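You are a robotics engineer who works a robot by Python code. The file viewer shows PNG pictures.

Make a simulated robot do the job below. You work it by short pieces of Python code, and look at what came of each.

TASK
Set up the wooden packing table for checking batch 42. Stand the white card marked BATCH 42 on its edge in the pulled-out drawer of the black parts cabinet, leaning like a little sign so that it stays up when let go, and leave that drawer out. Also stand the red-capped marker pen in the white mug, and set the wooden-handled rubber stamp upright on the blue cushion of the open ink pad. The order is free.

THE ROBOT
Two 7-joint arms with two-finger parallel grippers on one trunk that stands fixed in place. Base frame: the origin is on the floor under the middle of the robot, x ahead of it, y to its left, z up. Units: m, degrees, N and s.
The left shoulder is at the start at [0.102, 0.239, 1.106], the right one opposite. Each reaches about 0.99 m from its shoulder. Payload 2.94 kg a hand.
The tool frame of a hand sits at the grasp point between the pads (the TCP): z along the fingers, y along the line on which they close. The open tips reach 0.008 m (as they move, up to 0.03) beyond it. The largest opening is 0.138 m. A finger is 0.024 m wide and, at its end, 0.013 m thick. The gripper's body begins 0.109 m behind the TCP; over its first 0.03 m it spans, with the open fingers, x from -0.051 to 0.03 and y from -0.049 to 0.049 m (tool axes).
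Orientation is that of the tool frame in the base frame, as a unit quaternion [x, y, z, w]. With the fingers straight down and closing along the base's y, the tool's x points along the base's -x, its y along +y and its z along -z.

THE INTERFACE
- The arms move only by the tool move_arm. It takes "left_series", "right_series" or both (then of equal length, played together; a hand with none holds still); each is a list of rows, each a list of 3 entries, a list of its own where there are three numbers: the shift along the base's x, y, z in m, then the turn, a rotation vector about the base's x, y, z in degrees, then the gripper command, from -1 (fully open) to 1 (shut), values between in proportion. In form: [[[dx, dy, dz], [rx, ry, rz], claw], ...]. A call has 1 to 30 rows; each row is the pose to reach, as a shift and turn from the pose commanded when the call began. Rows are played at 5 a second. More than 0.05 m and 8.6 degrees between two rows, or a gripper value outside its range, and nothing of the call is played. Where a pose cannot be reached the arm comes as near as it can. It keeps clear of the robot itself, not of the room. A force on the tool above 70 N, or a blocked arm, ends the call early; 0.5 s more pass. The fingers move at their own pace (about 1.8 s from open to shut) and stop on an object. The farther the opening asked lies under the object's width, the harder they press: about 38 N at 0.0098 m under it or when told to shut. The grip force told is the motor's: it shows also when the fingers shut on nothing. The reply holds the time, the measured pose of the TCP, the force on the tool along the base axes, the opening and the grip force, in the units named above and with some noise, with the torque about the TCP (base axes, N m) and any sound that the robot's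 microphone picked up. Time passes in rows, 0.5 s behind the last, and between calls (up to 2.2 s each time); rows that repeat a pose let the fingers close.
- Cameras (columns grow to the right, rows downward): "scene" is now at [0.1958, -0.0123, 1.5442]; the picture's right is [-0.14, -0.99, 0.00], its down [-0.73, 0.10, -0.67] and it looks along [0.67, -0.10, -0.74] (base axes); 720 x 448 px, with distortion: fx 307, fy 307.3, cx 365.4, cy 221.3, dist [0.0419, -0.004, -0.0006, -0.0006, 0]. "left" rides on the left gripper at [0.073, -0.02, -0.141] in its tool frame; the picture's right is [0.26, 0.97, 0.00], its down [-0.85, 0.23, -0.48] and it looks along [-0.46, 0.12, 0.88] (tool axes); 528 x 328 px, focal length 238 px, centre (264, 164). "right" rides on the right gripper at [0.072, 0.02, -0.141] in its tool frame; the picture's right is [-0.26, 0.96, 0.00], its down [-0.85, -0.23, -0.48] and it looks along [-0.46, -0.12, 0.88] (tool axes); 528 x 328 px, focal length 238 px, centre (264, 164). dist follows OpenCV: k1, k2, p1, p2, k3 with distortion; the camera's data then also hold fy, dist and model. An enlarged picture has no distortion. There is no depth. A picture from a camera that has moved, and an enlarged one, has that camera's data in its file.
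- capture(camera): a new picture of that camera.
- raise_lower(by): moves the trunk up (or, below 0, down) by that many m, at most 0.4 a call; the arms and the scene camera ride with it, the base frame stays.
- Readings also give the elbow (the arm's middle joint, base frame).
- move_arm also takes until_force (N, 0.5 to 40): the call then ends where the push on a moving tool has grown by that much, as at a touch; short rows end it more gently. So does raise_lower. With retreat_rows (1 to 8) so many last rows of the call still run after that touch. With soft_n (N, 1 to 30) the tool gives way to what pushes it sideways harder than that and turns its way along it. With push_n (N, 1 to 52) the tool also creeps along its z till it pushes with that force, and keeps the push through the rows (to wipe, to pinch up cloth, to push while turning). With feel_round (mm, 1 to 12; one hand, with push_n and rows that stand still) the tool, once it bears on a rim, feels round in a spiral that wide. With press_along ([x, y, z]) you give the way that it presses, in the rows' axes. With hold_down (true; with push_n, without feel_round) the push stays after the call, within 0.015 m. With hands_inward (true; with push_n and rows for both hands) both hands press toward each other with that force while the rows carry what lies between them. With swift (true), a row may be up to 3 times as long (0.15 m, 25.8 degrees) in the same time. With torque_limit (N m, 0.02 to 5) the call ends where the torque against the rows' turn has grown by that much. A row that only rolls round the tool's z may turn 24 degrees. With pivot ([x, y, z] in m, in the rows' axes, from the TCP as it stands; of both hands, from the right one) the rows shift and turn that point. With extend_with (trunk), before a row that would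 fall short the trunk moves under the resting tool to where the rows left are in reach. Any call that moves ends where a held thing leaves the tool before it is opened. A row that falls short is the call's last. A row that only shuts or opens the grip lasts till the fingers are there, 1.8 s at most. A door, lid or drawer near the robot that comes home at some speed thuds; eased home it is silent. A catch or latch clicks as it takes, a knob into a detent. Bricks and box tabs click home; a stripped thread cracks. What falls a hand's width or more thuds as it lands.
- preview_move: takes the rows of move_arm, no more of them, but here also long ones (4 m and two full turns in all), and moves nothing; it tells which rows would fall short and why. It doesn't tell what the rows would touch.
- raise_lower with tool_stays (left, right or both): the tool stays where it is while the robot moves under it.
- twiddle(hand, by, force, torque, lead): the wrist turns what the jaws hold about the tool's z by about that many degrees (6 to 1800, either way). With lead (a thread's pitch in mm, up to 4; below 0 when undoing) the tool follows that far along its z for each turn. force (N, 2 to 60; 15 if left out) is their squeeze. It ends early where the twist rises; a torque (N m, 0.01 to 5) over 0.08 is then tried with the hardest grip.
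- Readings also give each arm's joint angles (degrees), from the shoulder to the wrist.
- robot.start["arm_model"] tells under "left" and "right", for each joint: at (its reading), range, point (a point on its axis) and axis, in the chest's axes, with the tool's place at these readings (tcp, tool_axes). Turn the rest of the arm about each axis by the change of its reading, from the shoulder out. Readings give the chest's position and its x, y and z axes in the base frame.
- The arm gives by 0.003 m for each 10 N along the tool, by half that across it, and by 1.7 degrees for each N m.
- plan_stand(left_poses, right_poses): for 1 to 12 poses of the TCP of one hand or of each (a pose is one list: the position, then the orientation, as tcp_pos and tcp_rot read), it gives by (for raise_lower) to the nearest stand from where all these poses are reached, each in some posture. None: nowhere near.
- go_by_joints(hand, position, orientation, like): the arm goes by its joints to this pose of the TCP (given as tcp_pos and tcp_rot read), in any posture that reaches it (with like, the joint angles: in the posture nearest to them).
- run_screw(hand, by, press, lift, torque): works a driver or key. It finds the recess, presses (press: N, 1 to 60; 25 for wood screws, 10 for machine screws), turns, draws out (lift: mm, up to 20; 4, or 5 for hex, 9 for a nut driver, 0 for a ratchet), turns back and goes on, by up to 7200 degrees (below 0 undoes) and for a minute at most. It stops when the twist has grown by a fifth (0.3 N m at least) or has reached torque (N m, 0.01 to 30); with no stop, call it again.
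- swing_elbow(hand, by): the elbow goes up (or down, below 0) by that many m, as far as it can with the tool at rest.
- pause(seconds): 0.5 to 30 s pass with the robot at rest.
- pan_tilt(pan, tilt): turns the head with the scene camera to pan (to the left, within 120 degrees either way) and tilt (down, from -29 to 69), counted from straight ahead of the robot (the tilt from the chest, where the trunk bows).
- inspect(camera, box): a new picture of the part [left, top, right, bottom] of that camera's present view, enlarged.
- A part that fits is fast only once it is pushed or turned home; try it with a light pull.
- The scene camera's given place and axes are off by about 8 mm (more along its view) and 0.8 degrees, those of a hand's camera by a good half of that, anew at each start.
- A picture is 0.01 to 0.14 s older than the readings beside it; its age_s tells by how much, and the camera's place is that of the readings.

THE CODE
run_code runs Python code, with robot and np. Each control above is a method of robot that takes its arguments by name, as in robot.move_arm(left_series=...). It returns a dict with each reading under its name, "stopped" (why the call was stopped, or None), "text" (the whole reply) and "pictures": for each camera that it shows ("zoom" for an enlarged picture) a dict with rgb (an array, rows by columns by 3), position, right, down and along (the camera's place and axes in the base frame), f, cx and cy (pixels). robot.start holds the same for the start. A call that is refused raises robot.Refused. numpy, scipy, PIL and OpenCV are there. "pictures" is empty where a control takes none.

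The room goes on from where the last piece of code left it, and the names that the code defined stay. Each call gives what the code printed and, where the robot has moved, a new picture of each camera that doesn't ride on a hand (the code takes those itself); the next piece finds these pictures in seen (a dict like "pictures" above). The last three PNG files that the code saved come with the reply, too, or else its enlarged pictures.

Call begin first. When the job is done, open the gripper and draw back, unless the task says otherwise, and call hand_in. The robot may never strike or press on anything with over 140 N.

Request:
begin()

```text
The code runs in /workdir/runs/start0.
time: 0.0
left_tcp_pos: [0.6828, 0.1865, 1.2077]
left_tcp_rot: [0.0, 1.0, 0.0, 0.0]
left_wrist_force: [0.3, 0.3, -0.9]
left_wrist_torque: [0.01, 0.0, 0.0]
left_grip_width: 0.1378
left_grasp_force: 0.0
left_joint angles: [126.5, 49.6, -74.7, 62.4, 113.6, -115.2, 46.6]
left_elbow: [0.4016, 0.345, 1.3093]
right_tcp_pos: [0.2089, -0.5478, 1.1424]
right_tcp_rot: [0.001, 1.0, -0.001, 0.0]
right_wrist_force: [-0.5, 0.7, -0.1]
right_wrist_torque: [-0.01, 0.02, 0.02]
right_grip_width: 0.1381
right_grasp_force: 0.0
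right_joint angles: [137.9, 25.8, 67.7, 123.6, 38.5, 92.6, 47.1]
right_elbow: [0.3807, -0.2334, 1.3585]
trunk travel left (down, up): [-0.25, 0.484]
chest position: [0.0595, -0.0, 1.0795]
chest axes: [[0.9862, -0.0002, -0.1655], [0.0002, 1.0, 0.0001], [0.1655, -0.0001, 0.9862]]
head pan, tilt: [-8.1, 47.7]
at 0 s; pictures: scene
```

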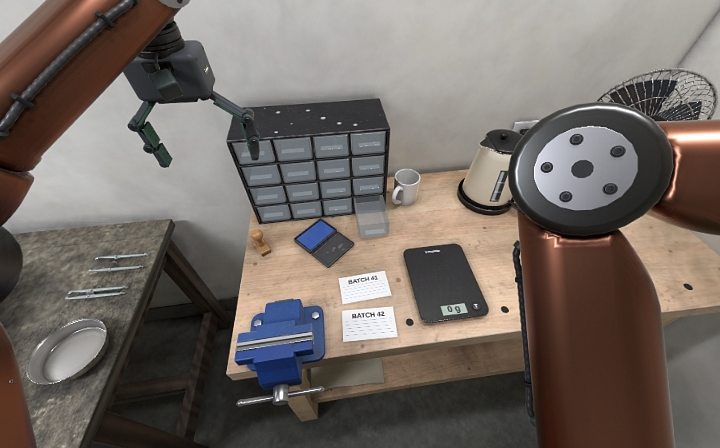

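```python
import json
s=robot.start
print(s.keys())
for k,v in s.items():
    if k not in('pictures','text'): print(k,v)
p=s['pictures']['scene']
print({k:v for k,v in p.items() if k!='rgb'})
r=robot.inspect(camera='scene',box=[220,140,440,280])
print(r['text'])
r=robot.inspect(camera='scene',box=[300,230,520,370])
r=robot.capture(camera='left')
from PIL import Image
print({k:v for k,v in r['pictures']['left'].items() if k!='rgb'})
```

```text
dict_keys(['stopped', 'text', 'time', 'left_tcp_pos', 'left_tcp_rot', 'left_wrist_force', 'left_wrist_torque', 'left_grip_width', 'left_grasp_force', 'left_joint angles', 'left_elbow', 'right_tcp_pos', 'right_tcp_rot', 'right_wrist_force', 'right_wrist_torque', 'right_grip_width', 'right_grasp_force', 'right_joint angles', 'right_elbow', 'trunk travel left (down, up)', 'chest position', 'chest axes', 'head pan, tilt', 'pictures', 'arm_model'])
stopped None
time 0.0
left_tcp_pos [0.6828, 0.1865, 1.2077]
left_tcp_rot [0.0, 1.0, 0.0, 0.0]
left_wrist_force [0.3, 0.3, -0.9]
left_wrist_torque [0.01, 0.0, 0.0]
left_grip_width 0.1378
left_grasp_force 0.0
left_joint angles [126.5, 49.6, -74.7, 62.4, 113.6, -115.2, 46.6]
left_elbow [0.4016, 0.345, 1.3093]
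right_tcp_pos [0.2089, -0.5478, 1.1424]
right_tcp_rot [0.001, 1.0, -0.001, 0.0]
right_wrist_force [-0.5, 0.7, -0.1]
right_wrist_torque [-0.01, 0.02, 0.02]
right_grip_width 0.1381
right_grasp_force 0.0
right_joint angles [137.9, 25.8, 67.7, 123.6, 38.5, 92.6, 47.1]
right_elbow [0.3807, -0.2334, 1.3585]
trunk travel left (down, up) [-0.25, 0.484]
chest position [0.0595, -0.0, 1.0795]
chest axes [[0.9862, -0.0002, -0.1655], [0.0002, 1.0, 0.0001], [0.1655, -0.0001, 0.9862]]
head pan, tilt [-8.1, 47.7]
arm_model {'left': {'at': [126.54, 49.56, -74.71, 62.43, 113.58, -115.17, 46.61], 'range': [[-66.0, 170.0], [-23.0, 147.0], [-147.0, 147.0], [2.0, 144.0], [-164.0, 164.0], [-115.0, 115.0], [-172.0, 172.0]], 'point': [[0.0196, 0.175, 0.0], [0.0371, 0.2387, 0.0333], [0.1133, 0.2794, 0.1051], [0.2993, 0.345, 0.2806], [0.3745, 0.2961, 0.3526], [0.549, 0.1865, 0.4832], [0.5581, 0.1865, 0.429]], 'axis': [[0.0001, -0.9554, -0.2954], [-0.5957, -0.2374, 0.7673], [-0.6783, -0.363, -0.6389], [0.6881, -0.0087, -0.7256], [-0.5425, 0.658, -0.5223], [-0.7169, -0.6867, -0.1204], [-0.1655, 0.0, 0.9862]], 'slides': [False, False, False, False, False, False, False], 'tcp': [0.5915, 0.1865, 0.2298], 'tool_axes': [[-0.9862, 0.0003, -0.1656], [0.0003, 1.0, 0.0001], [0.1655, 0.0, -0.9862]]}, 'right': {'at': [137.9, 25.83, 67.74, 123.57, 38.55, 92.64, 47.09], 'range': [[-66.0, 170.0], [-23.0, 147.0], [-147.0, 147.0], [2.0, 144.0], [-164.0, 164.0], [-115.0, 115.0], [-172.0, 172.0]], 'point': [[0.0196, -0.1748, 0.0001], [0.0342, -0.2375, 0.0364], [0.1086, -0.2293, 0.1202], [0.2704, -0.2364, 0.3287], [0.2063, -0.3299, 0.3482], [0.0942, -0.5464, 0.3404], [0.1033, -0.5464, 0.2862]], 'axis': [[-0.0001, -0.9553, 0.2956], [0.7422, -0.1982, -0.6402], [0.6625, 0.0733, 0.7454], [0.6487, -0.5537, -0.5221], [-0.6784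, -0.7317, -0.0669], [0.7223, -0.6808, 0.1215], [0.1656, -0.0003, -0.9862]], 'slides': [False, False, False, False, False, False, False], 'tcp': [0.1367, -0.5465, 0.087], 'tool_axes': [[-0.9862, 0.0, -0.1656], [0.0, 1.0, -0.0003], [0.1656, -0.0003, -0.9862]]}}
{'position': array([ 0.1958, -0.0123,  1.5442]), 'right': array([-0.1416, -0.9899,  0.    ]), 'down': array([-0.7325,  0.1048, -0.6726]), 'along': array([ 0.6658, -0.0952, -0.74  ]), 'f': 307.0, 'cx': 365.4, 'cy': 221.3, 'fy': 307.3, 'dist': array([ 0.0419, -0.004 , -0.0006, -0.0006,  0.    ]), 'model': 'radial', 'age_s': 0.026}
3.23 times; it has an f, cx and cy of its own
{'position': array([0.6087, 0.166 , 1.3485]), 'right': array([-2.613e-01,  9.653e-01, -2.000e-04]), 'down': array([0.8481, 0.2297, 0.4774]), 'along': array([ 0.4609,  0.1245, -0.8786]), 'f': 237.9, 'cx': 264.0, 'cy': 164.0, 'age_s': 0.047}
at 0 s; pictures: 002_zoom.png, 003_zoom.png
```

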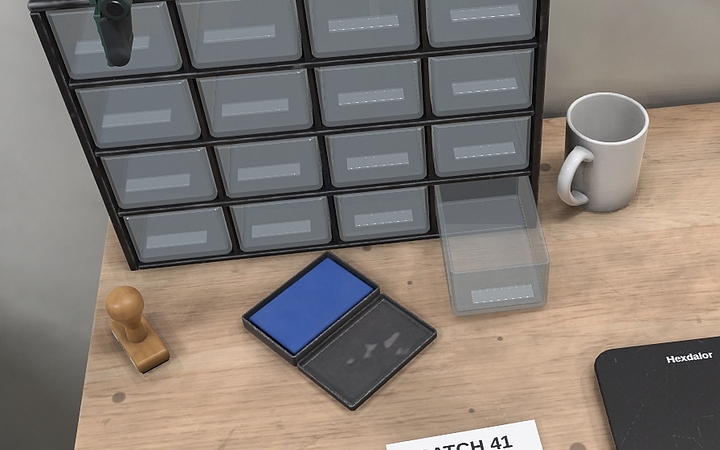

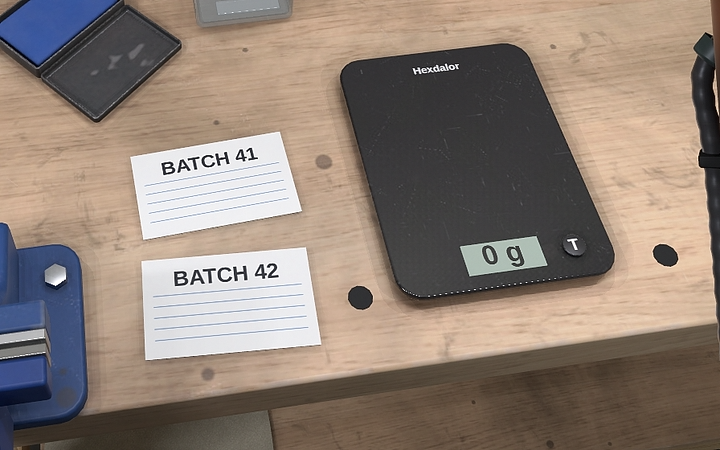

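```python
from PIL import Image
import numpy as np, cv2
from scipy.spatial.transform import Rotation as R
def save(p,name,scale=1):
    im=Image.fromarray(np.asarray(p['rgb']).astype(np.uint8))
    if scale!=1: im=im.resize((int(im.width*scale),int(im.height*scale)),Image.BICUBIC)
    im.save(name)
def cap(cam,name=None,scale=1):
    r=robot.capture(camera=cam); p=r['pictures'][cam]
    if name: save(p,name,scale)
    return p
L0=cap('left','l.png',2); R0=cap('right','r.png',2)
S0=s['pictures']['scene']
save(S0,'s.png',2)
```

```text
at 0 s; pictures: l.png, r.png, s.png
```

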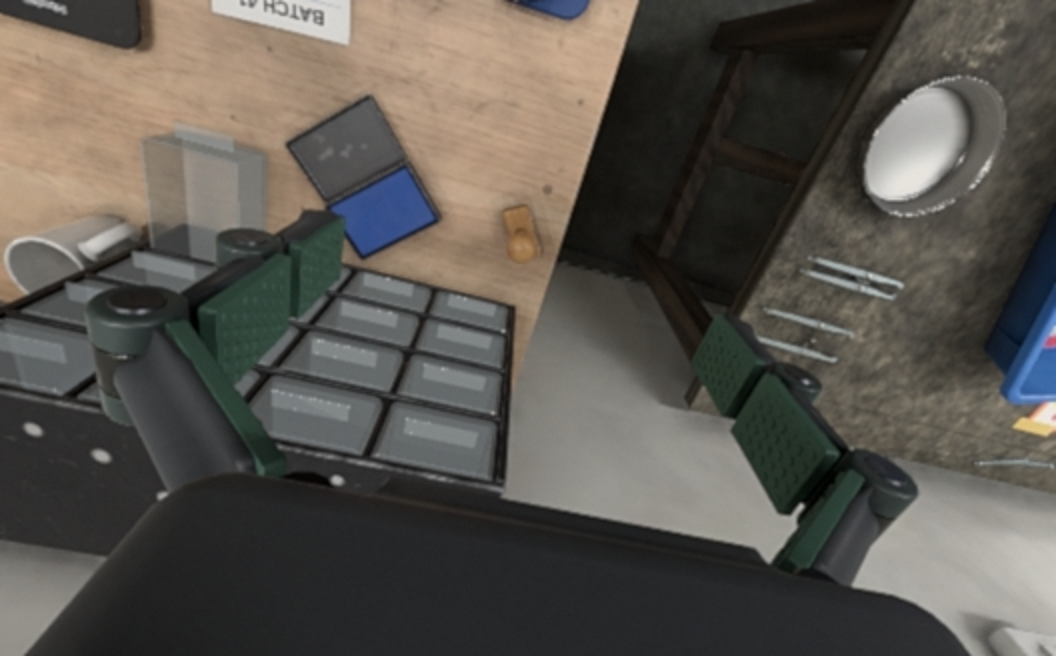

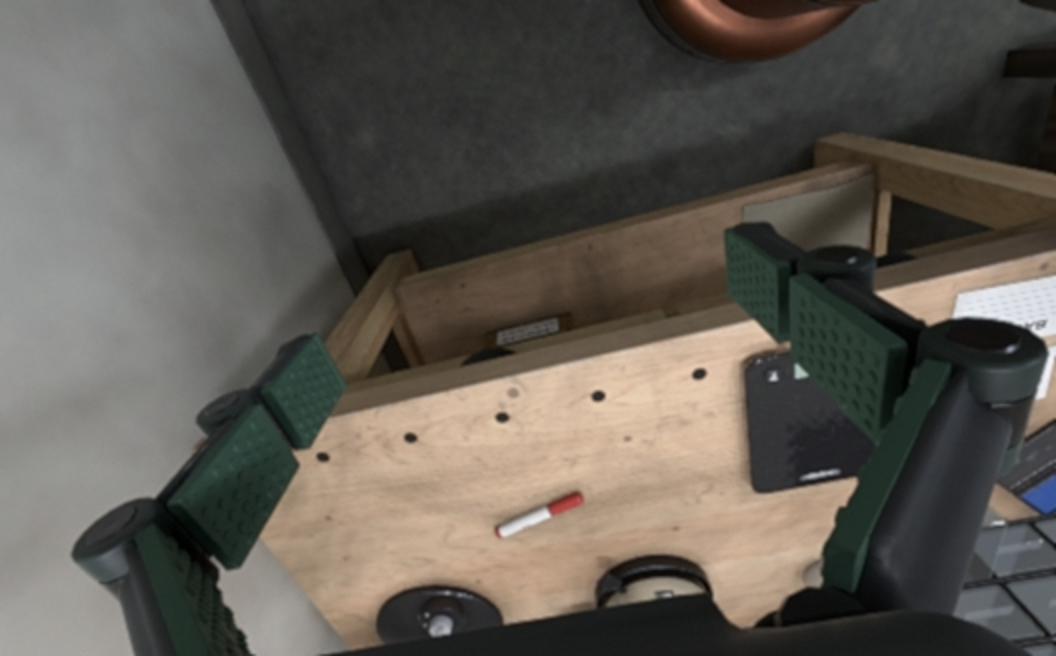

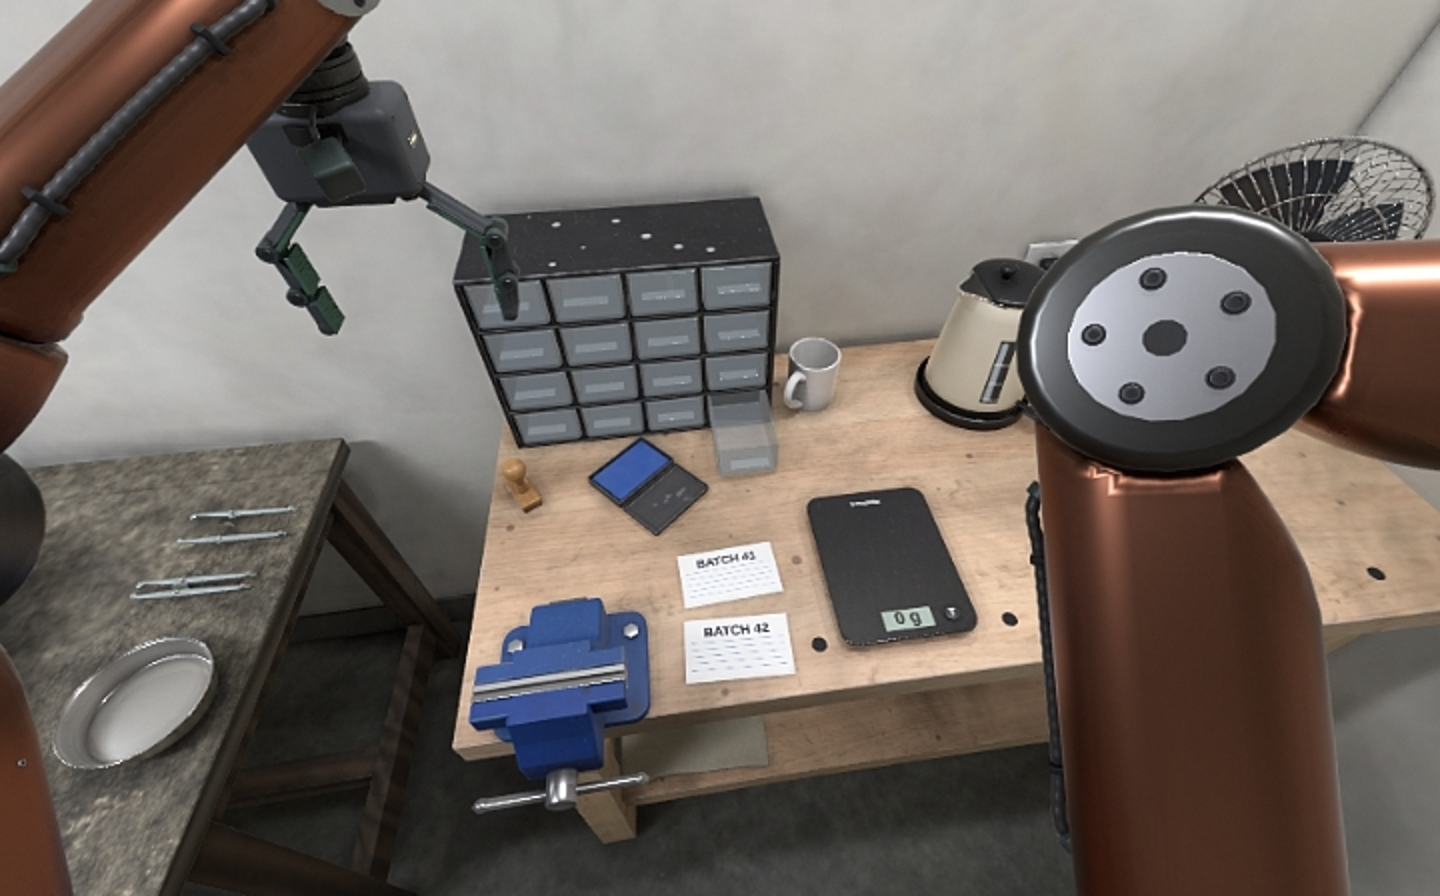

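```python
def ray(p,u,v):
    if 'dist' in p and p['dist'] is not None and np.any(p['dist']):
        K=np.array([[p['f'],0,p['cx']],[0,p.get('fy',p['f']),p['cy']],[0,0,1]])
        x,y=cv2.undistortPoints(np.array([[[u,v]]],float),K,np.array(p['dist'],float))[0,0]
    else:
        x=(u-p['cx'])/p['f']; y=(v-p['cy'])/p.get('fy',p['f'])
    d=np.array(p['along'])+x*np.array(p['right'])+y*np.array(p['down'])
    return np.array(p['position'],float),d/np.linalg.norm(d)
def onz(p,u,v,z):
    o,d=ray(p,u,v); return o+d*(z-o[2])/d[2]
def tri(*obs):
    A=np.zeros((3,3));b=np.zeros(3);rs=[]
    for p,u,v in obs:
        o,d=ray(p,u,v);M=np.eye(3)-np.outer(d,d);A+=M;b+=M@o;rs.append((o,M))
    X=np.linalg.solve(A,b)
    return X,[round(float(np.linalg.norm(M@(X-o))),4) for o,M in rs]
def proj(p,X):
    d=np.array(X,float)-np.array(p['position'])
    z=d@p['along'];x=d@p['right']/z;y=d@p['down']/z
    if 'dist' in p and p['dist'] is not None and np.any(p['dist']):
        k1,k2,p1,p2,k3=p['dist'];r2=x*x+y*y;f=1+k1*r2+k2*r2*r2
        x,y=x*f+2*p1*x*y+p2*(r2+2*x*x),y*f+p1*(r2+2*y*y)+2*p2*x*y
    return np.array([p['cx']+p['f']*x,p['cy']+p.get('fy',p['f'])*y])
np.set_printoptions(precision=4,suppress=True)
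for a,b in [((372,96),(657,534)),((288,144),(708,487)),((440,217),(589,481)),((363,258),(641,438)),((349,43),(678,556)),((515,306),(521,446)),((503,493),(454,283)),((521,246),(514,469))]:
    print(tri((L0,a[0]/2,a[1]/2),(S0,b[0]/2,b[1]/2)))
print('right')
for a,b in [((699,374),(1010,619)),((957,294),(795,673)),((756,490),(918,489))]:
    print(tri((R0,a[0]/2,a[1]/2),(S0,b[0]/2,b[1]/2)))
```

```text
(array([0.6713, 0.024 , 0.8441]), [0.0044, 0.0044])
(array([ 0.7373, -0.0526,  0.8468]), [0.0061, 0.0061])
(array([0.7627, 0.1111, 0.8631]), [0.0025, 0.0025])
(array([0.83  , 0.0368, 0.8652]), [0.0057, 0.0057])
(array([ 0.6331, -0.0012,  0.8438]), [0.0045, 0.0045])
(array([0.8384, 0.2098, 0.8691]), [0.0031, 0.0031])
(array([0.8141, 0.205 , 1.1599]), [0.0023, 0.0023])
(array([0.7512, 0.1969, 0.9198]), [0.0007, 0.0007])
right
(array([ 0.5039, -0.4146,  0.8069]), [0.0038, 0.0038])
(array([ 0.4731, -0.1295,  0.8053]), [0.0044, 0.0044])
(array([ 0.7071, -0.3623,  0.822 ]), [0.0064, 0.0064])
at 0 s; pictures: none, as the robot has not moved
```

```python
zt=0.83
for n,(u,v) in dict(tfl=(453,749),tfr=(1045,660),tfr2=(1430,611),c42a=(685,621),c42b=(786,613),c42c=(795,673),c42d=(687,684),c41a=(678,556),c41b=(771,542),c41c=(783,592),c41d=(685,608),cabL=(521,446),cabR=(776,420),stamp=(530,512),mug=(812,408),scale1=(845,645),scale2=(976,628),scale3=(808,500),vise=(650,615),vise2=(648,715),drL=(720,476),drR=(777,471),kettle=(975,428)).items():
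    print(n,onz(S0,u/2,v/2,zt))
for n,(u,v) in dict(m1=(498,532),m2=(582,497),fan=(440,590),kettle=(650,558)).items():
    print(n,onz(R0,u/2,v/2,zt))
```

```text
tfl [0.4426 0.2521 0.83  ]
tfr [ 0.444  -0.4214  0.83  ]
tfr2 [ 0.4441 -0.906   0.83  ]
c42a [ 0.5507 -0.0057  0.83  ]
c42b [ 0.5434 -0.1319  0.83  ]
c42c [ 0.4682 -0.127   0.83  ]
c42d [ 0.4735 -0.001   0.83  ]
c41a [ 0.6447 -0.0048  0.83  ]
c41b [ 0.6487 -0.1327  0.83  ]
c41c [ 0.5723 -0.1339  0.83  ]
c41d [ 0.568  -0.0073  0.83  ]
cabL [0.8774 0.2199 0.83  ]
cabR [ 0.8771 -0.184   0.83  ]
stamp [0.7471 0.1966 0.83  ]
mug [ 0.8959 -0.2482  0.83  ]
scale1 [ 0.4929 -0.1938  0.83  ]
scale2 [ 0.4923 -0.3581  0.83  ]
scale3 [ 0.7115 -0.199   0.83  ]
vise [0.5649 0.0368 0.83  ]
vise2 [0.4459 0.045  0.83  ]
drL [ 0.7738 -0.0786  0.83  ]
drR [ 0.7713 -0.165   0.83  ]
kettle [ 0.8142 -0.4947  0.83  ]
m1 [ 0.6781 -0.719   0.83  ]
m2 [ 0.6408 -0.5899  0.83  ]
fan [ 0.7817 -0.8441  0.83  ]
kettle [ 0.79 -0.52  0.83]
at 0 s; pictures: none, as the robot has not moved
```

```python
ST={k:v for k,v in s.items()}
def upd(r):
    for k,v in r.items():
        if k not in('pictures',): ST[k]=v
    return r
def pose(h): return np.array(ST[h+'_tcp_pos'],float),R.from_quat(ST[h+'_tcp_rot'])
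CL={'left':-1.0,'right':-1.0}
def claw_for(w): return float(np.clip(1-2*w/0.138,-1,1))
def mk(z,y):
    z=np.array(z,float);z/=np.linalg.norm(z);y=np.array(y,float);y-=z*(y@z);y/=np.linalg.norm(y)
    return R.from_matrix(np.array([np.cross(y,z),y,z]).T)
DOWN=R.from_quat([0,1,0,0])
def path(h,wps,step=0.03,astep=6.0,claw=None):
    p0,r0=pose(h);pc,rc=p0,r0;out=[]
    c=CL[h] if claw is None else claw
    for p,r in wps:
        p=pc if p is None else np.array(p,float); r=rc if r is None else r
        rv=(r*rc.inv()).as_rotvec()
        n=max(1,int(np.ceil(max(np.linalg.norm(p-pc)/step,np.degrees(np.linalg.norm(rv))/astep))))
        for i in range(1,n+1):
            out.append((pc+(p-pc)*i/n,R.from_rotvec(rv*i/n)*rc,c))
        pc,rc=p,r
    return out
def rel(abs_rows,p0,r0):
    return [[(p-p0).tolist(),np.degrees((r*r0.inv()).as_rotvec()).tolist(),float(c)] for p,r,c in abs_rows]
def show(h):
    p,r=pose(h);m=r.as_matrix()
    print(h,'pos',p,'z',m[:,2].round(3),'y',m[:,1].round(3),'F',ST[h+'_wrist_force'],'w',ST[h+'_grip_width'],'gf',ST[h+'_grasp_force'],'\n   q',ST[h+'_joint angles'],'elbow',ST[h+'_elbow'],'stopped',ST.get('stopped'))
def extra(r):
    keys=('time:','left_','right_','trunk travel','chest ','head pan')
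    for l in r['text'].split('\n'):
        if l.strip() and not l.startswith(keys): print('  >>',l)
def go(h,wps,step=0.03,astep=6.0,claw=None,quiet=False,**kw):
    ab=path(h,wps,step,astep,claw)
    if claw is not None: CL[h]=claw
    p0,r0=pose(h)
    while ab:
        ch,ab=ab[:30],ab[30:]
        r=upd(robot.move_arm(**{h+'_series':rel(ch,p0,r0)},**kw)); extra(r)
        p0,r0=ch[-1][0],ch[-1][1]
        if r['stopped']: break
        if ab and np.linalg.norm(pose(h)[0]-p0)>0.01: print('fell short; halting');break
    if not quiet: show(h)
    return r
def prev(h,wps,step=0.05,astep=8.0):
    ab=path(h,wps,step,astep)
    if len(ab)>30: ab=path(h,wps,step*3,astep*3)
    r=robot.preview_move(**{h+'_series':rel(ab,*pose(h))}); print(r['text']); return r
def grip(h,c,n=1):
    CL[h]=c
    r=upd(robot.move_arm(**{h+'_series':[[[0,0,0],[0,0,0],c]]*n})); extra(r); show(h); return r
prev('right',[((0.55,-0.62,1.10),DOWN)])
prev('left',[((0.62,0.15,1.2),DOWN),((0.62,0.05,1.08),DOWN)])
```

```text
every row is in reach
every row is in reach
at 0 s; pictures: scene
```

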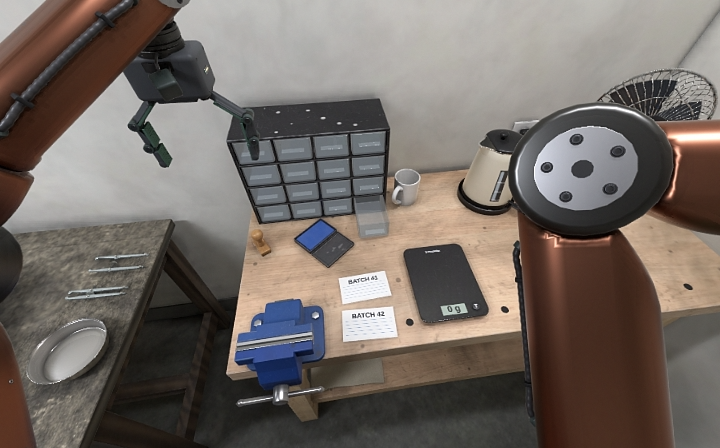

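```python
go('right',[((0.55,-0.62,1.10),DOWN)])
go('left',[((0.62,0.15,1.2),DOWN),((0.62,0.05,1.08),DOWN)])
L1=cap('left','l.png',2); R1=cap('right','r.png',2)
```

```text
>> right joints allow a turn about the tool's z of: [80.0, -300.0]
right pos [ 0.5498 -0.617   1.1015] z [-0.004  0.002 -1.   ] y [0.002 1.    0.002] F [-0.1, -0.5, -1.1] w 0.1381 gf 0.1 
   q [124.6, 30.2, 95.4, 78.3, 64.4, 101.7, 94.1] elbow [0.4321, -0.2859, 1.276] stopped None
  >> left joints allow a turn about the tool's z of: [250.0, -130.0]
left pos [0.618  0.0499 1.0789] z [-0.002  0.002 -1.   ] y [0.    1.    0.002] F [0.0, -0.4, -0.3] w 0.1378 gf 0.0 
   q [129.3, 48.2, -88.2, 90.4, 123.5, -90.9, 67.5] elbow [0.4, 0.3339, 1.3126] stopped None
at 6 s; pictures: scene, l.png, r.png
```

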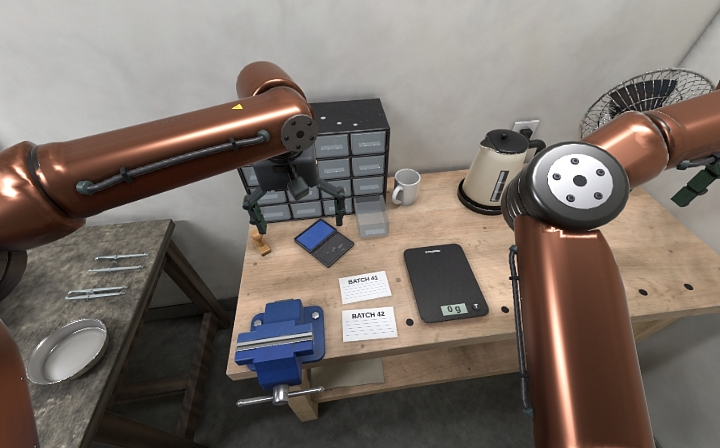

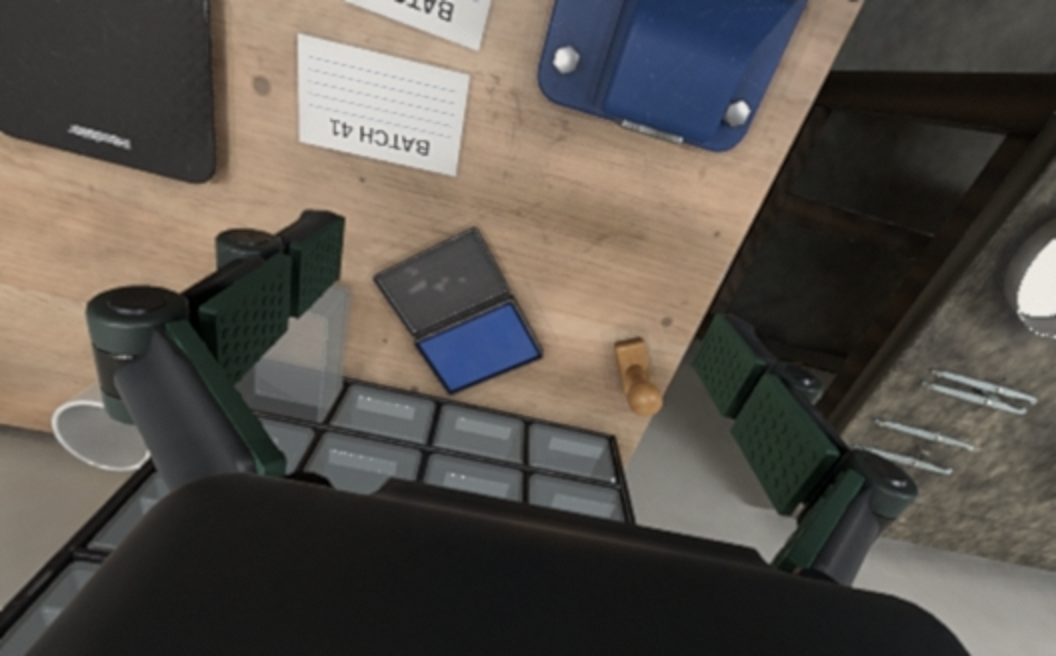

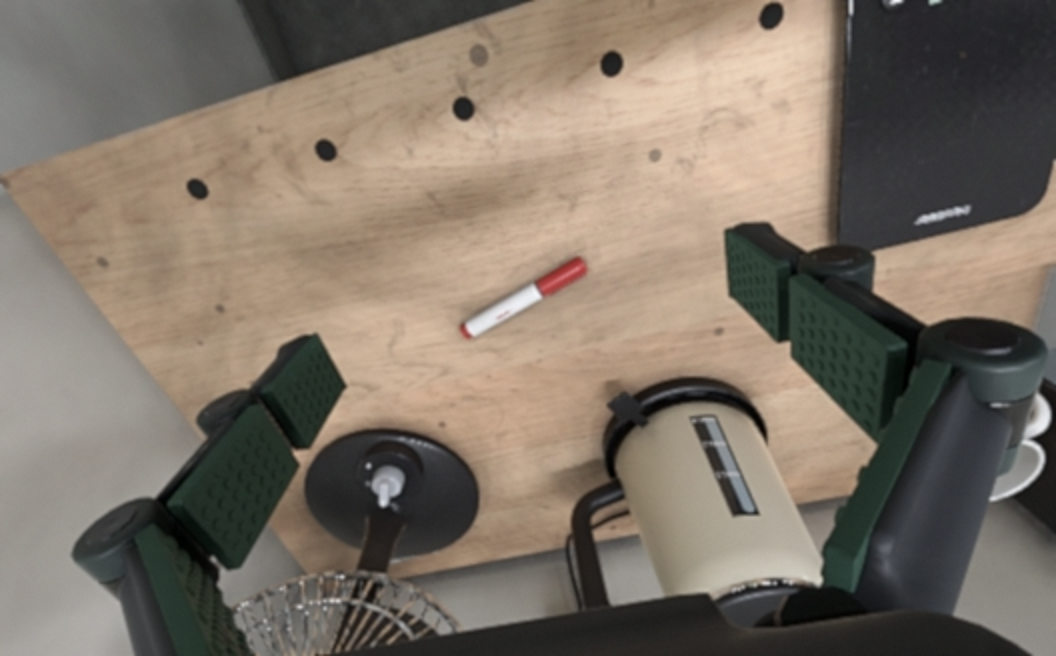

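```python
print(tri((R0,498/2,532/2),(R1,464/2,331/2)),tri((R0,582/2,497/2),(R1,585/2,265/2)),tri((R0,598/2,396/2),(R1,611/2,63/2)),tri((R0,502/2,417/2),(R1,463/2,108/2)))
CAL={'left':[],'right':[]}
def capc(h,name=None,scale=2):
    r=upd(robot.capture(camera=h));p=r['pictures'][h];p['tcp']=pose(h);CAL[h].append(p)
    if name: save(p,name,scale)
    return p
capc('right');capc('left')
go('right',[((0.55,-0.58,0.98),DOWN)]);capc('right')
go('right',[((0.55,-0.58,0.88),DOWN)]);capc('right','r.png')
go('right',[((0.55,-0.58,0.815),DOWN)],step=0.004,until_force=3)
```

```text
(array([ 0.6795, -0.7194,  0.8288]), [0.0, 0.0]) (array([ 0.6427, -0.5895,  0.8285]), [0.0006, 0.0006]) (array([ 0.4881, -0.536 ,  0.8227]), [0.0009, 0.0009]) (array([ 0.4882, -0.6561,  0.8228]), [0.0004, 0.0004])
  >> right joints allow a turn about the tool's z of: [80.0, -300.0]
right pos [ 0.5497 -0.5813  0.9774] z [ 0.  0. -1.] y [-0.002  1.     0.   ] F [-0.2, -0.2, 0.7] w 0.1381 gf 0.1 
   q [118.4, 19.7, 104.8, 96.5, 71.4, 90.0, 89.1] elbow [0.4598, -0.2323, 1.2236] stopped None
  >> right joints allow a turn about the tool's z of: [80.0, -290.0]
right pos [ 0.5484 -0.5805  0.8798] z [ 0.  0. -1.] y [-0.002  1.     0.   ] F [0.2, 0.2, 0.3] w 0.1381 gf 0.2 
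   q [111.2, 17.2, 111.8, 100.7, 80.1, 83.6, 86.6] elbow [0.4735, -0.2305, 1.1701] stopped None
  >> right joints allow a turn about the tool's z of: [80.0, -280.0]
  >> stopped in row 16 (right hand): the force on the tool changed by as much as was asked; the commanded pose now lies on the row's line, as far along as the tool got
right pos [ 0.552  -0.5805  0.8281] z [ 0.  0. -1.] y [-0.002  1.     0.   ] F [0.7, 0.3, 1.2] w 0.1381 gf 0.2 
   q [108.2, 16.7, 116.2, 100.7, 84.0, 79.8, 86.3] elbow [0.4796, -0.2352, 1.1444] stopped stopped in row 16 (right hand): the force on the tool changed by as much as was asked; the commanded pose now lies on the row's line, as far along as the tool got
at 13 s; pictures: scene, r.png
```

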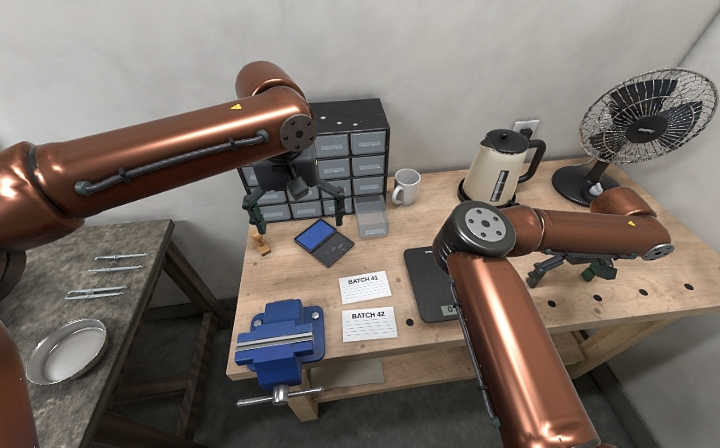

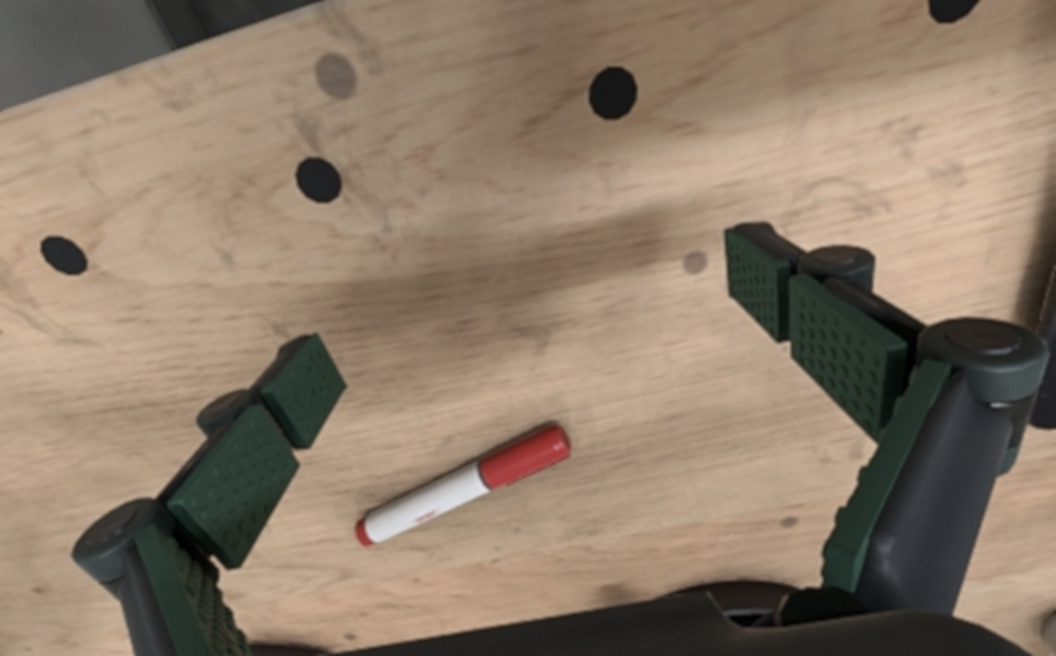

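```python
for w in (0.05,0.0):
    go('right',[((0.55,-0.58,0.87),DOWN)],quiet=True)
    grip('right',claw_for(w))
    go('right',[((0.55,-0.58,0.86),DOWN)],quiet=True)
    go('right',[((0.55,-0.58,0.825),DOWN)],step=0.002,until_force=3)
go('right',[((0.55,-0.58,0.90),DOWN)],quiet=True)
capc('right','r.png')
```

```text
>> right joints allow a turn about the tool's z of: [80.0, -290.0]
  >> right joints allow a turn about the tool's z of: [80.0, -290.0]
right pos [ 0.5488 -0.5809  0.8699] z [ 0.  0. -1.] y [0.008 1.    0.   ] F [0.0, -0.3, -0.4] w 0.0504 gf 0.0 
   q [111.2, 17.2, 112.6, 101.1, 80.4, 82.8, 86.8] elbow [0.4731, -0.2319, 1.1677] stopped None
  >> right joints allow a turn about the tool's z of: [80.0, -280.0]
  >> right joints allow a turn about the tool's z of: [80.0, -280.0]
  >> stopped in row 8 (right hand): the force on the tool changed by as much as was asked; the commanded pose now lies on the row's line, as far along as the tool got
right pos [ 0.5518 -0.5779  0.8498] z [-0.004 -0.    -1.   ] y [-0.002  1.     0.   ] F [-0.4, -0.4, 2.1] w 0.0504 gf 0.1 
   q [109.5, 16.6, 114.2, 100.8, 82.3, 81.6, 86.6] elbow [0.4782, -0.2292, 1.1528] stopped stopped in row 8 (right hand): the force on the tool changed by as much as was asked; the commanded pose now lies on the row's line, as far along as the tool got
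  >> right joints allow a turn about the tool's z of: [80.0, -280.0]
  >> right joints allow a turn about the tool's z of: [80.0, -280.0]
right pos [ 0.5498 -0.5781  0.8697] z [ 0.004  0.    -1.   ] y [0. 1. 0.] F [0.8, -0.1, -0.1] w 0.0 gf 11.4 
   q [111.0, 16.9, 112.6, 101.3, 81.0, 82.8, 86.2] elbow [0.4754, -0.2298, 1.162] stopped None
  >> right joints allow a turn about the tool's z of: [80.0, -280.0]
  >> right joints allow a turn about the tool's z of: [80.0, -280.0]
  >> stopped in row 10 (right hand): the force on the tool changed by as much as was asked; the commanded pose now lies on the row's line, as far along as the tool got
right pos [ 0.5508 -0.5836  0.8453] z [ 0.002  0.    -1.   ] y [0. 1. 0.] F [-0.4, 0.0, 1.6] w 0.0 gf 30.4 
   q [109.0, 16.8, 114.2, 101.1, 83.1, 81.5, 85.8] elbow [0.4761, -0.2321, 1.1511] stopped stopped in row 10 (right hand): the force on the tool changed by as much as was asked; the commanded pose now lies on the row's line, as far along as the tool got
  >> right joints allow a turn about the tool's z of: [80.0, -290.0]
at 25 s; pictures: scene, r.png
```

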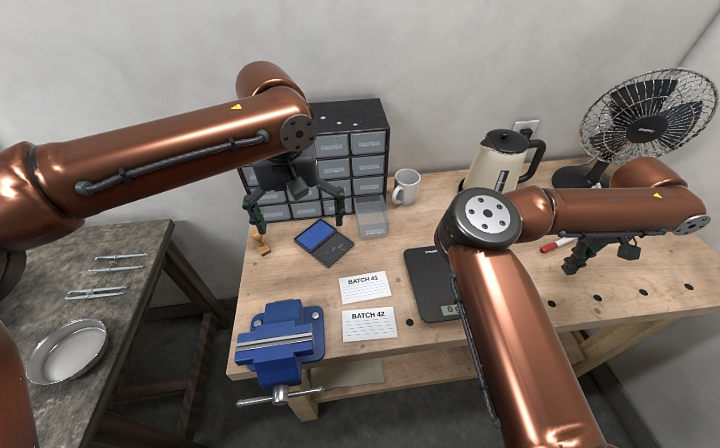

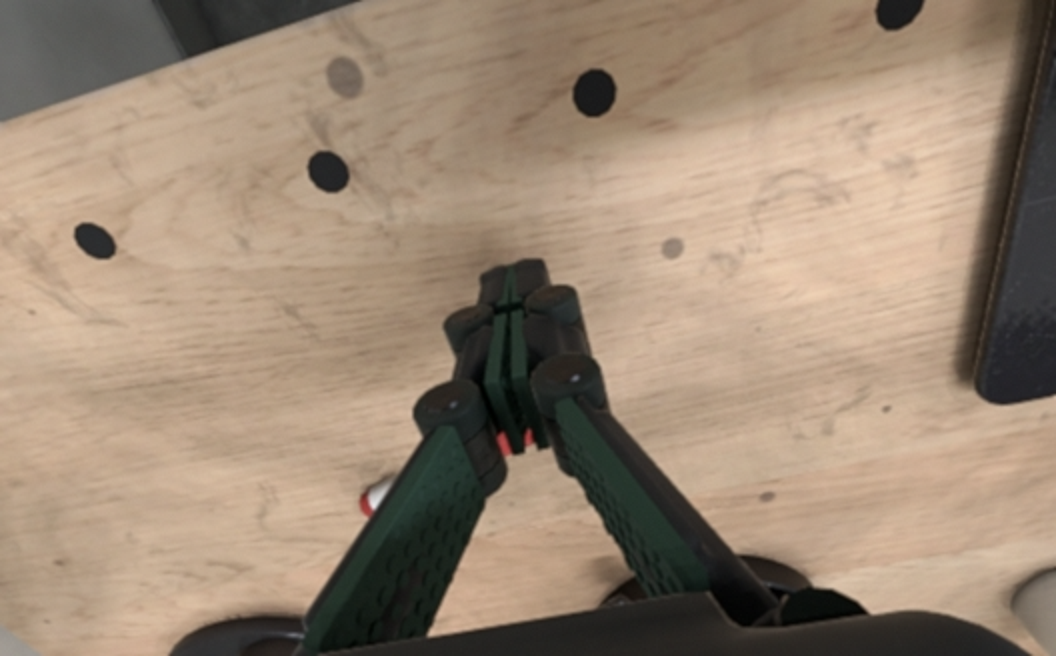

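```python
ZT=0.820
CMD={'left':None,'right':None}
def base(h): return CMD[h] if CMD[h] is not None else pose(h)
def path(h,wps,step=0.03,astep=6.0,claw=None):
    pc,rc=base(h);out=[]
    c=CL[h] if claw is None else claw
    for p,r in wps:
        p=pc if p is None else np.array(p,float); r=rc if r is None else r
        rv=(r*rc.inv()).as_rotvec()
        n=max(1,int(np.ceil(max(np.linalg.norm(p-pc)/step,np.degrees(np.linalg.norm(rv))/astep))))
        for i in range(1,n+1):
            out.append((pc+(p-pc)*i/n,R.from_rotvec(rv*i/n)*rc,c))
        pc,rc=p,r
    return out
def extra(r):
    keys=('time:','left_','right_','trunk travel','chest ','head pan','left joints allow','right joints allow')
    for l in r['text'].split('\n'):
        if l.strip() and not l.startswith(keys): print('  >>',l)
def show(h):
    p,r=pose(h);m=r.as_matrix()
    print(h,'pos',p,'z',m[:,2].round(3),'y',m[:,1].round(3),'F',ST[h+'_wrist_force'],'w',ST[h+'_grip_width'],'gf',ST[h+'_grasp_force'],'\n   q',ST[h+'_joint angles'],'elbow',ST[h+'_elbow'])
def go(h,wps,step=0.03,astep=6.0,claw=None,quiet=False,**kw):
    ab=path(h,wps,step,astep,claw)
    if claw is not None: CL[h]=claw
    p0,r0=base(h)
    while ab:
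        ch,ab=ab[:30],ab[30:]
        r=upd(robot.move_arm(**{h+'_series':rel(ch,p0,r0)},**kw)); extra(r)
        p0,r0=ch[-1][0],ch[-1][1]; CMD[h]=(p0,r0)
        if r['stopped'] or 'push_n' in kw or 'soft_n' in kw: CMD[h]=None
        if r['stopped']: break
        if np.linalg.norm(pose(h)[0]-p0)>0.008 or np.degrees((pose(h)[1]*r0.inv()).magnitude())>3:
            print('OFF TARGET; halting');CMD[h]=None;break
    if not quiet: show(h)
    return r
def prev(h,wps,step=0.05,astep=8.0):
    ab=path(h,wps,step,astep)
    if len(ab)>30: ab=path(h,wps,step*3,astep*3)
    r=robot.preview_move(**{h+'_series':rel(ab,*base(h))}); print(len(ab),'rows:',r['text']); return r
def Rz(a): return R.from_euler('z',a,degrees=True)
def Ry(a): return R.from_euler('y',a,degrees=True)
def Rx(a): return R.from_euler('x',a,degrees=True)
go('right',[((0.55,-0.58,1.0),Rz(40)*DOWN)],claw=-1);capc('right')
go('right',[((0.55,-0.62,1.0),Rz(-40)*DOWN)]);capc('right')
go('left',[((0.70,-0.10,1.02),DOWN)]);L2=capc('left','l.png')
r=robot.inspect(camera='left',box=[170,90,370,260]);L2z=r['pictures']['zoom'];save(L2z,'z.png')
```

```text
right pos [ 0.5509 -0.5829  0.9998] z [ 0.  0. -1.] y [-0.641  0.767  0.   ] F [0.1, 0.2, 0.2] w 0.138 gf 0.0 
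   q [122.1, 21.5, 105.4, 94.3, 67.5, 89.4, 50.9] elbow [0.4474, -0.2366, 1.2501]
right pos [ 0.5495 -0.6208  1.0015] z [ 0.  0. -1.] y [0.641 0.767 0.   ] F [0.3, 0.1, 0.0] w 0.138 gf 0.0 
   q [114.9, 25.5, 97.6, 88.8, 73.7, 97.7, 128.0] elbow [0.4612, -0.2762, 1.2068]
left pos [ 0.6986 -0.0989  1.0199] z [-0.004  0.002 -1.   ] y [0.    1.    0.002] F [-0.4, 0.1, -0.4] w 0.1378 gf 0.1 
   q [124.6, 17.6, -86.3, 51.0, 117.0, -94.1, 59.0] elbow [0.4425, 0.1463, 1.2378]
at 33 s; pictures: scene, l.png, z.png
```

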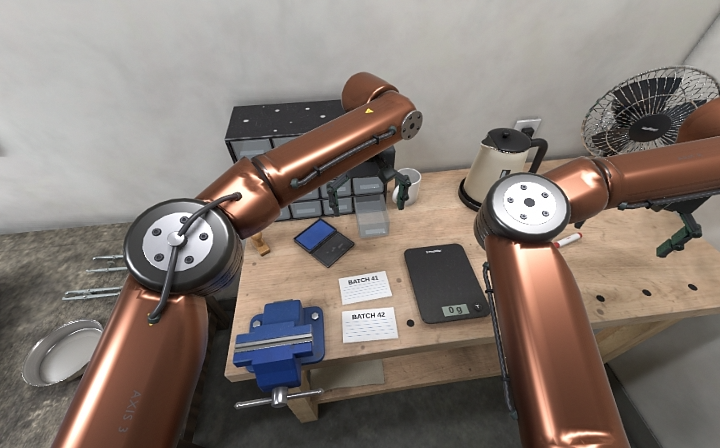

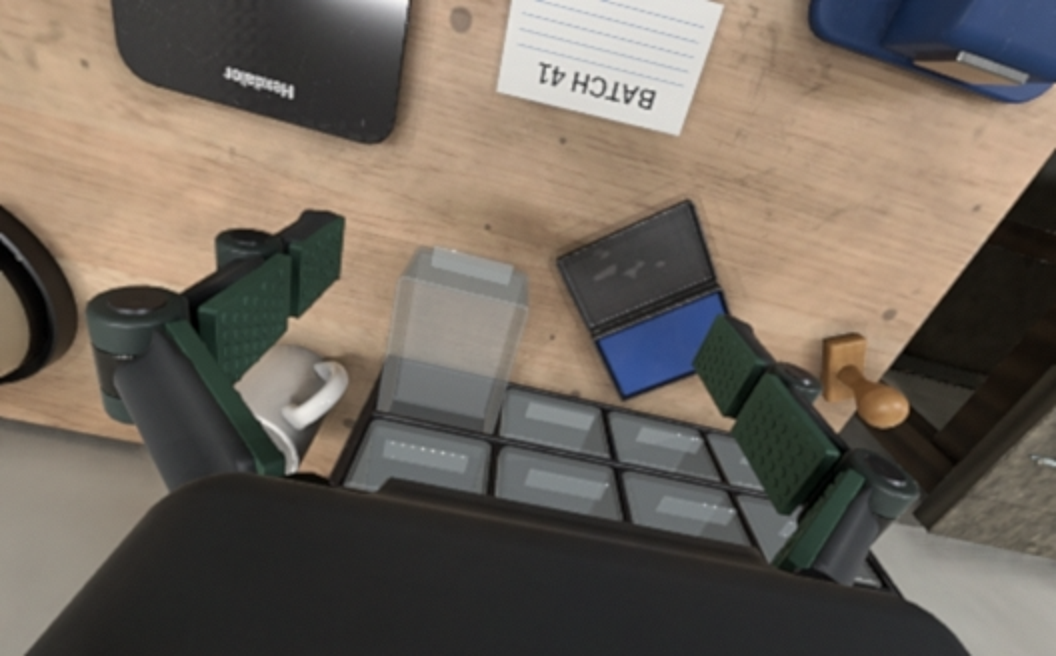

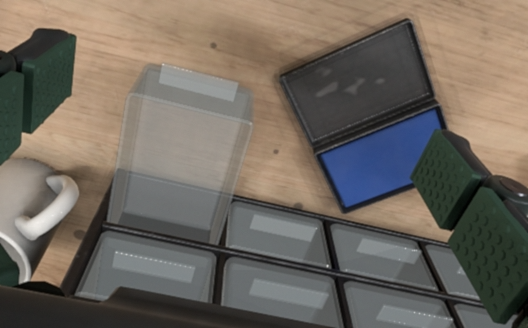

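```python
def zoom(cam,box,name=None,scale=2):
    r=upd(robot.inspect(camera=cam,box=[int(b) for b in box]));p=r['pictures']['zoom']
    if cam!='scene': p['tcp']=pose(cam);p['hand']=cam
    if name: save(p,name,scale)
    return p
def zoomat(cam,pic,X,half,name=None,scale=2):
    u,v=proj(pic,X);H,W=pic['rgb'].shape[:2];hy=half*H/W
    u=np.clip(u,half,W-half);v=np.clip(v,hy,H-hy)
    return zoom(cam,[u-half,v-hy,u+half,v+hy],name,scale)
L2z['tcp']=L2['tcp'];L2z['hand']='left'
DR=np.array([0.83,-0.125,0.86])
La=zoomat('left',L2,DR,85,'a.png')
go('left',[((0.70,0.0,1.0),Rz(-35)*DOWN)]);L3=capc('left');Lb=zoomat('left',L3,DR,85,'b.png')
go('left',[((0.62,-0.03,0.98),Ry(-15)*DOWN)]);L4=capc('left');Lc=zoomat('left',L4,DR,85,'c.png')
go('left',[((0.62,0.08,0.98),Rz(35)*DOWN)]);L5=capc('left')
```

```text
left pos [0.6982 0.0015 0.9995] z [-0.002  0.001 -1.   ] y [ 0.572  0.82  -0.001] F [-0.5, 0.5, 0.4] w 0.1378 gf 0.1 
   q [119.2, 34.6, -84.9, 72.5, 113.4, -90.9, 27.2] elbow [0.4522, 0.2656, 1.2399]
left pos [ 0.6202 -0.0297  0.9792] z [ 0.264 -0.002 -0.965] y [-0.002  1.    -0.002] F [0.2, 0.3, 0.1] w 0.1378 gf 0.1 
   q [127.0, 42.1, -93.6, 106.3, 102.5, -72.8, 88.1] elbow [0.424, 0.2986, 1.2891]
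left pos [0.6176 0.0789 0.9801] z [ 0.003 -0.003 -1.   ] y [-0.574  0.819 -0.004] F [-0.3, 0.0, -0.5] w 0.1378 gf 0.0 
   q [125.5, 52.6, -95.1, 101.5, 118.5, -79.4, 104.1] elbow [0.4059, 0.3663, 1.283]
at 39 s; pictures: scene, a.png, b.png, c.png
```

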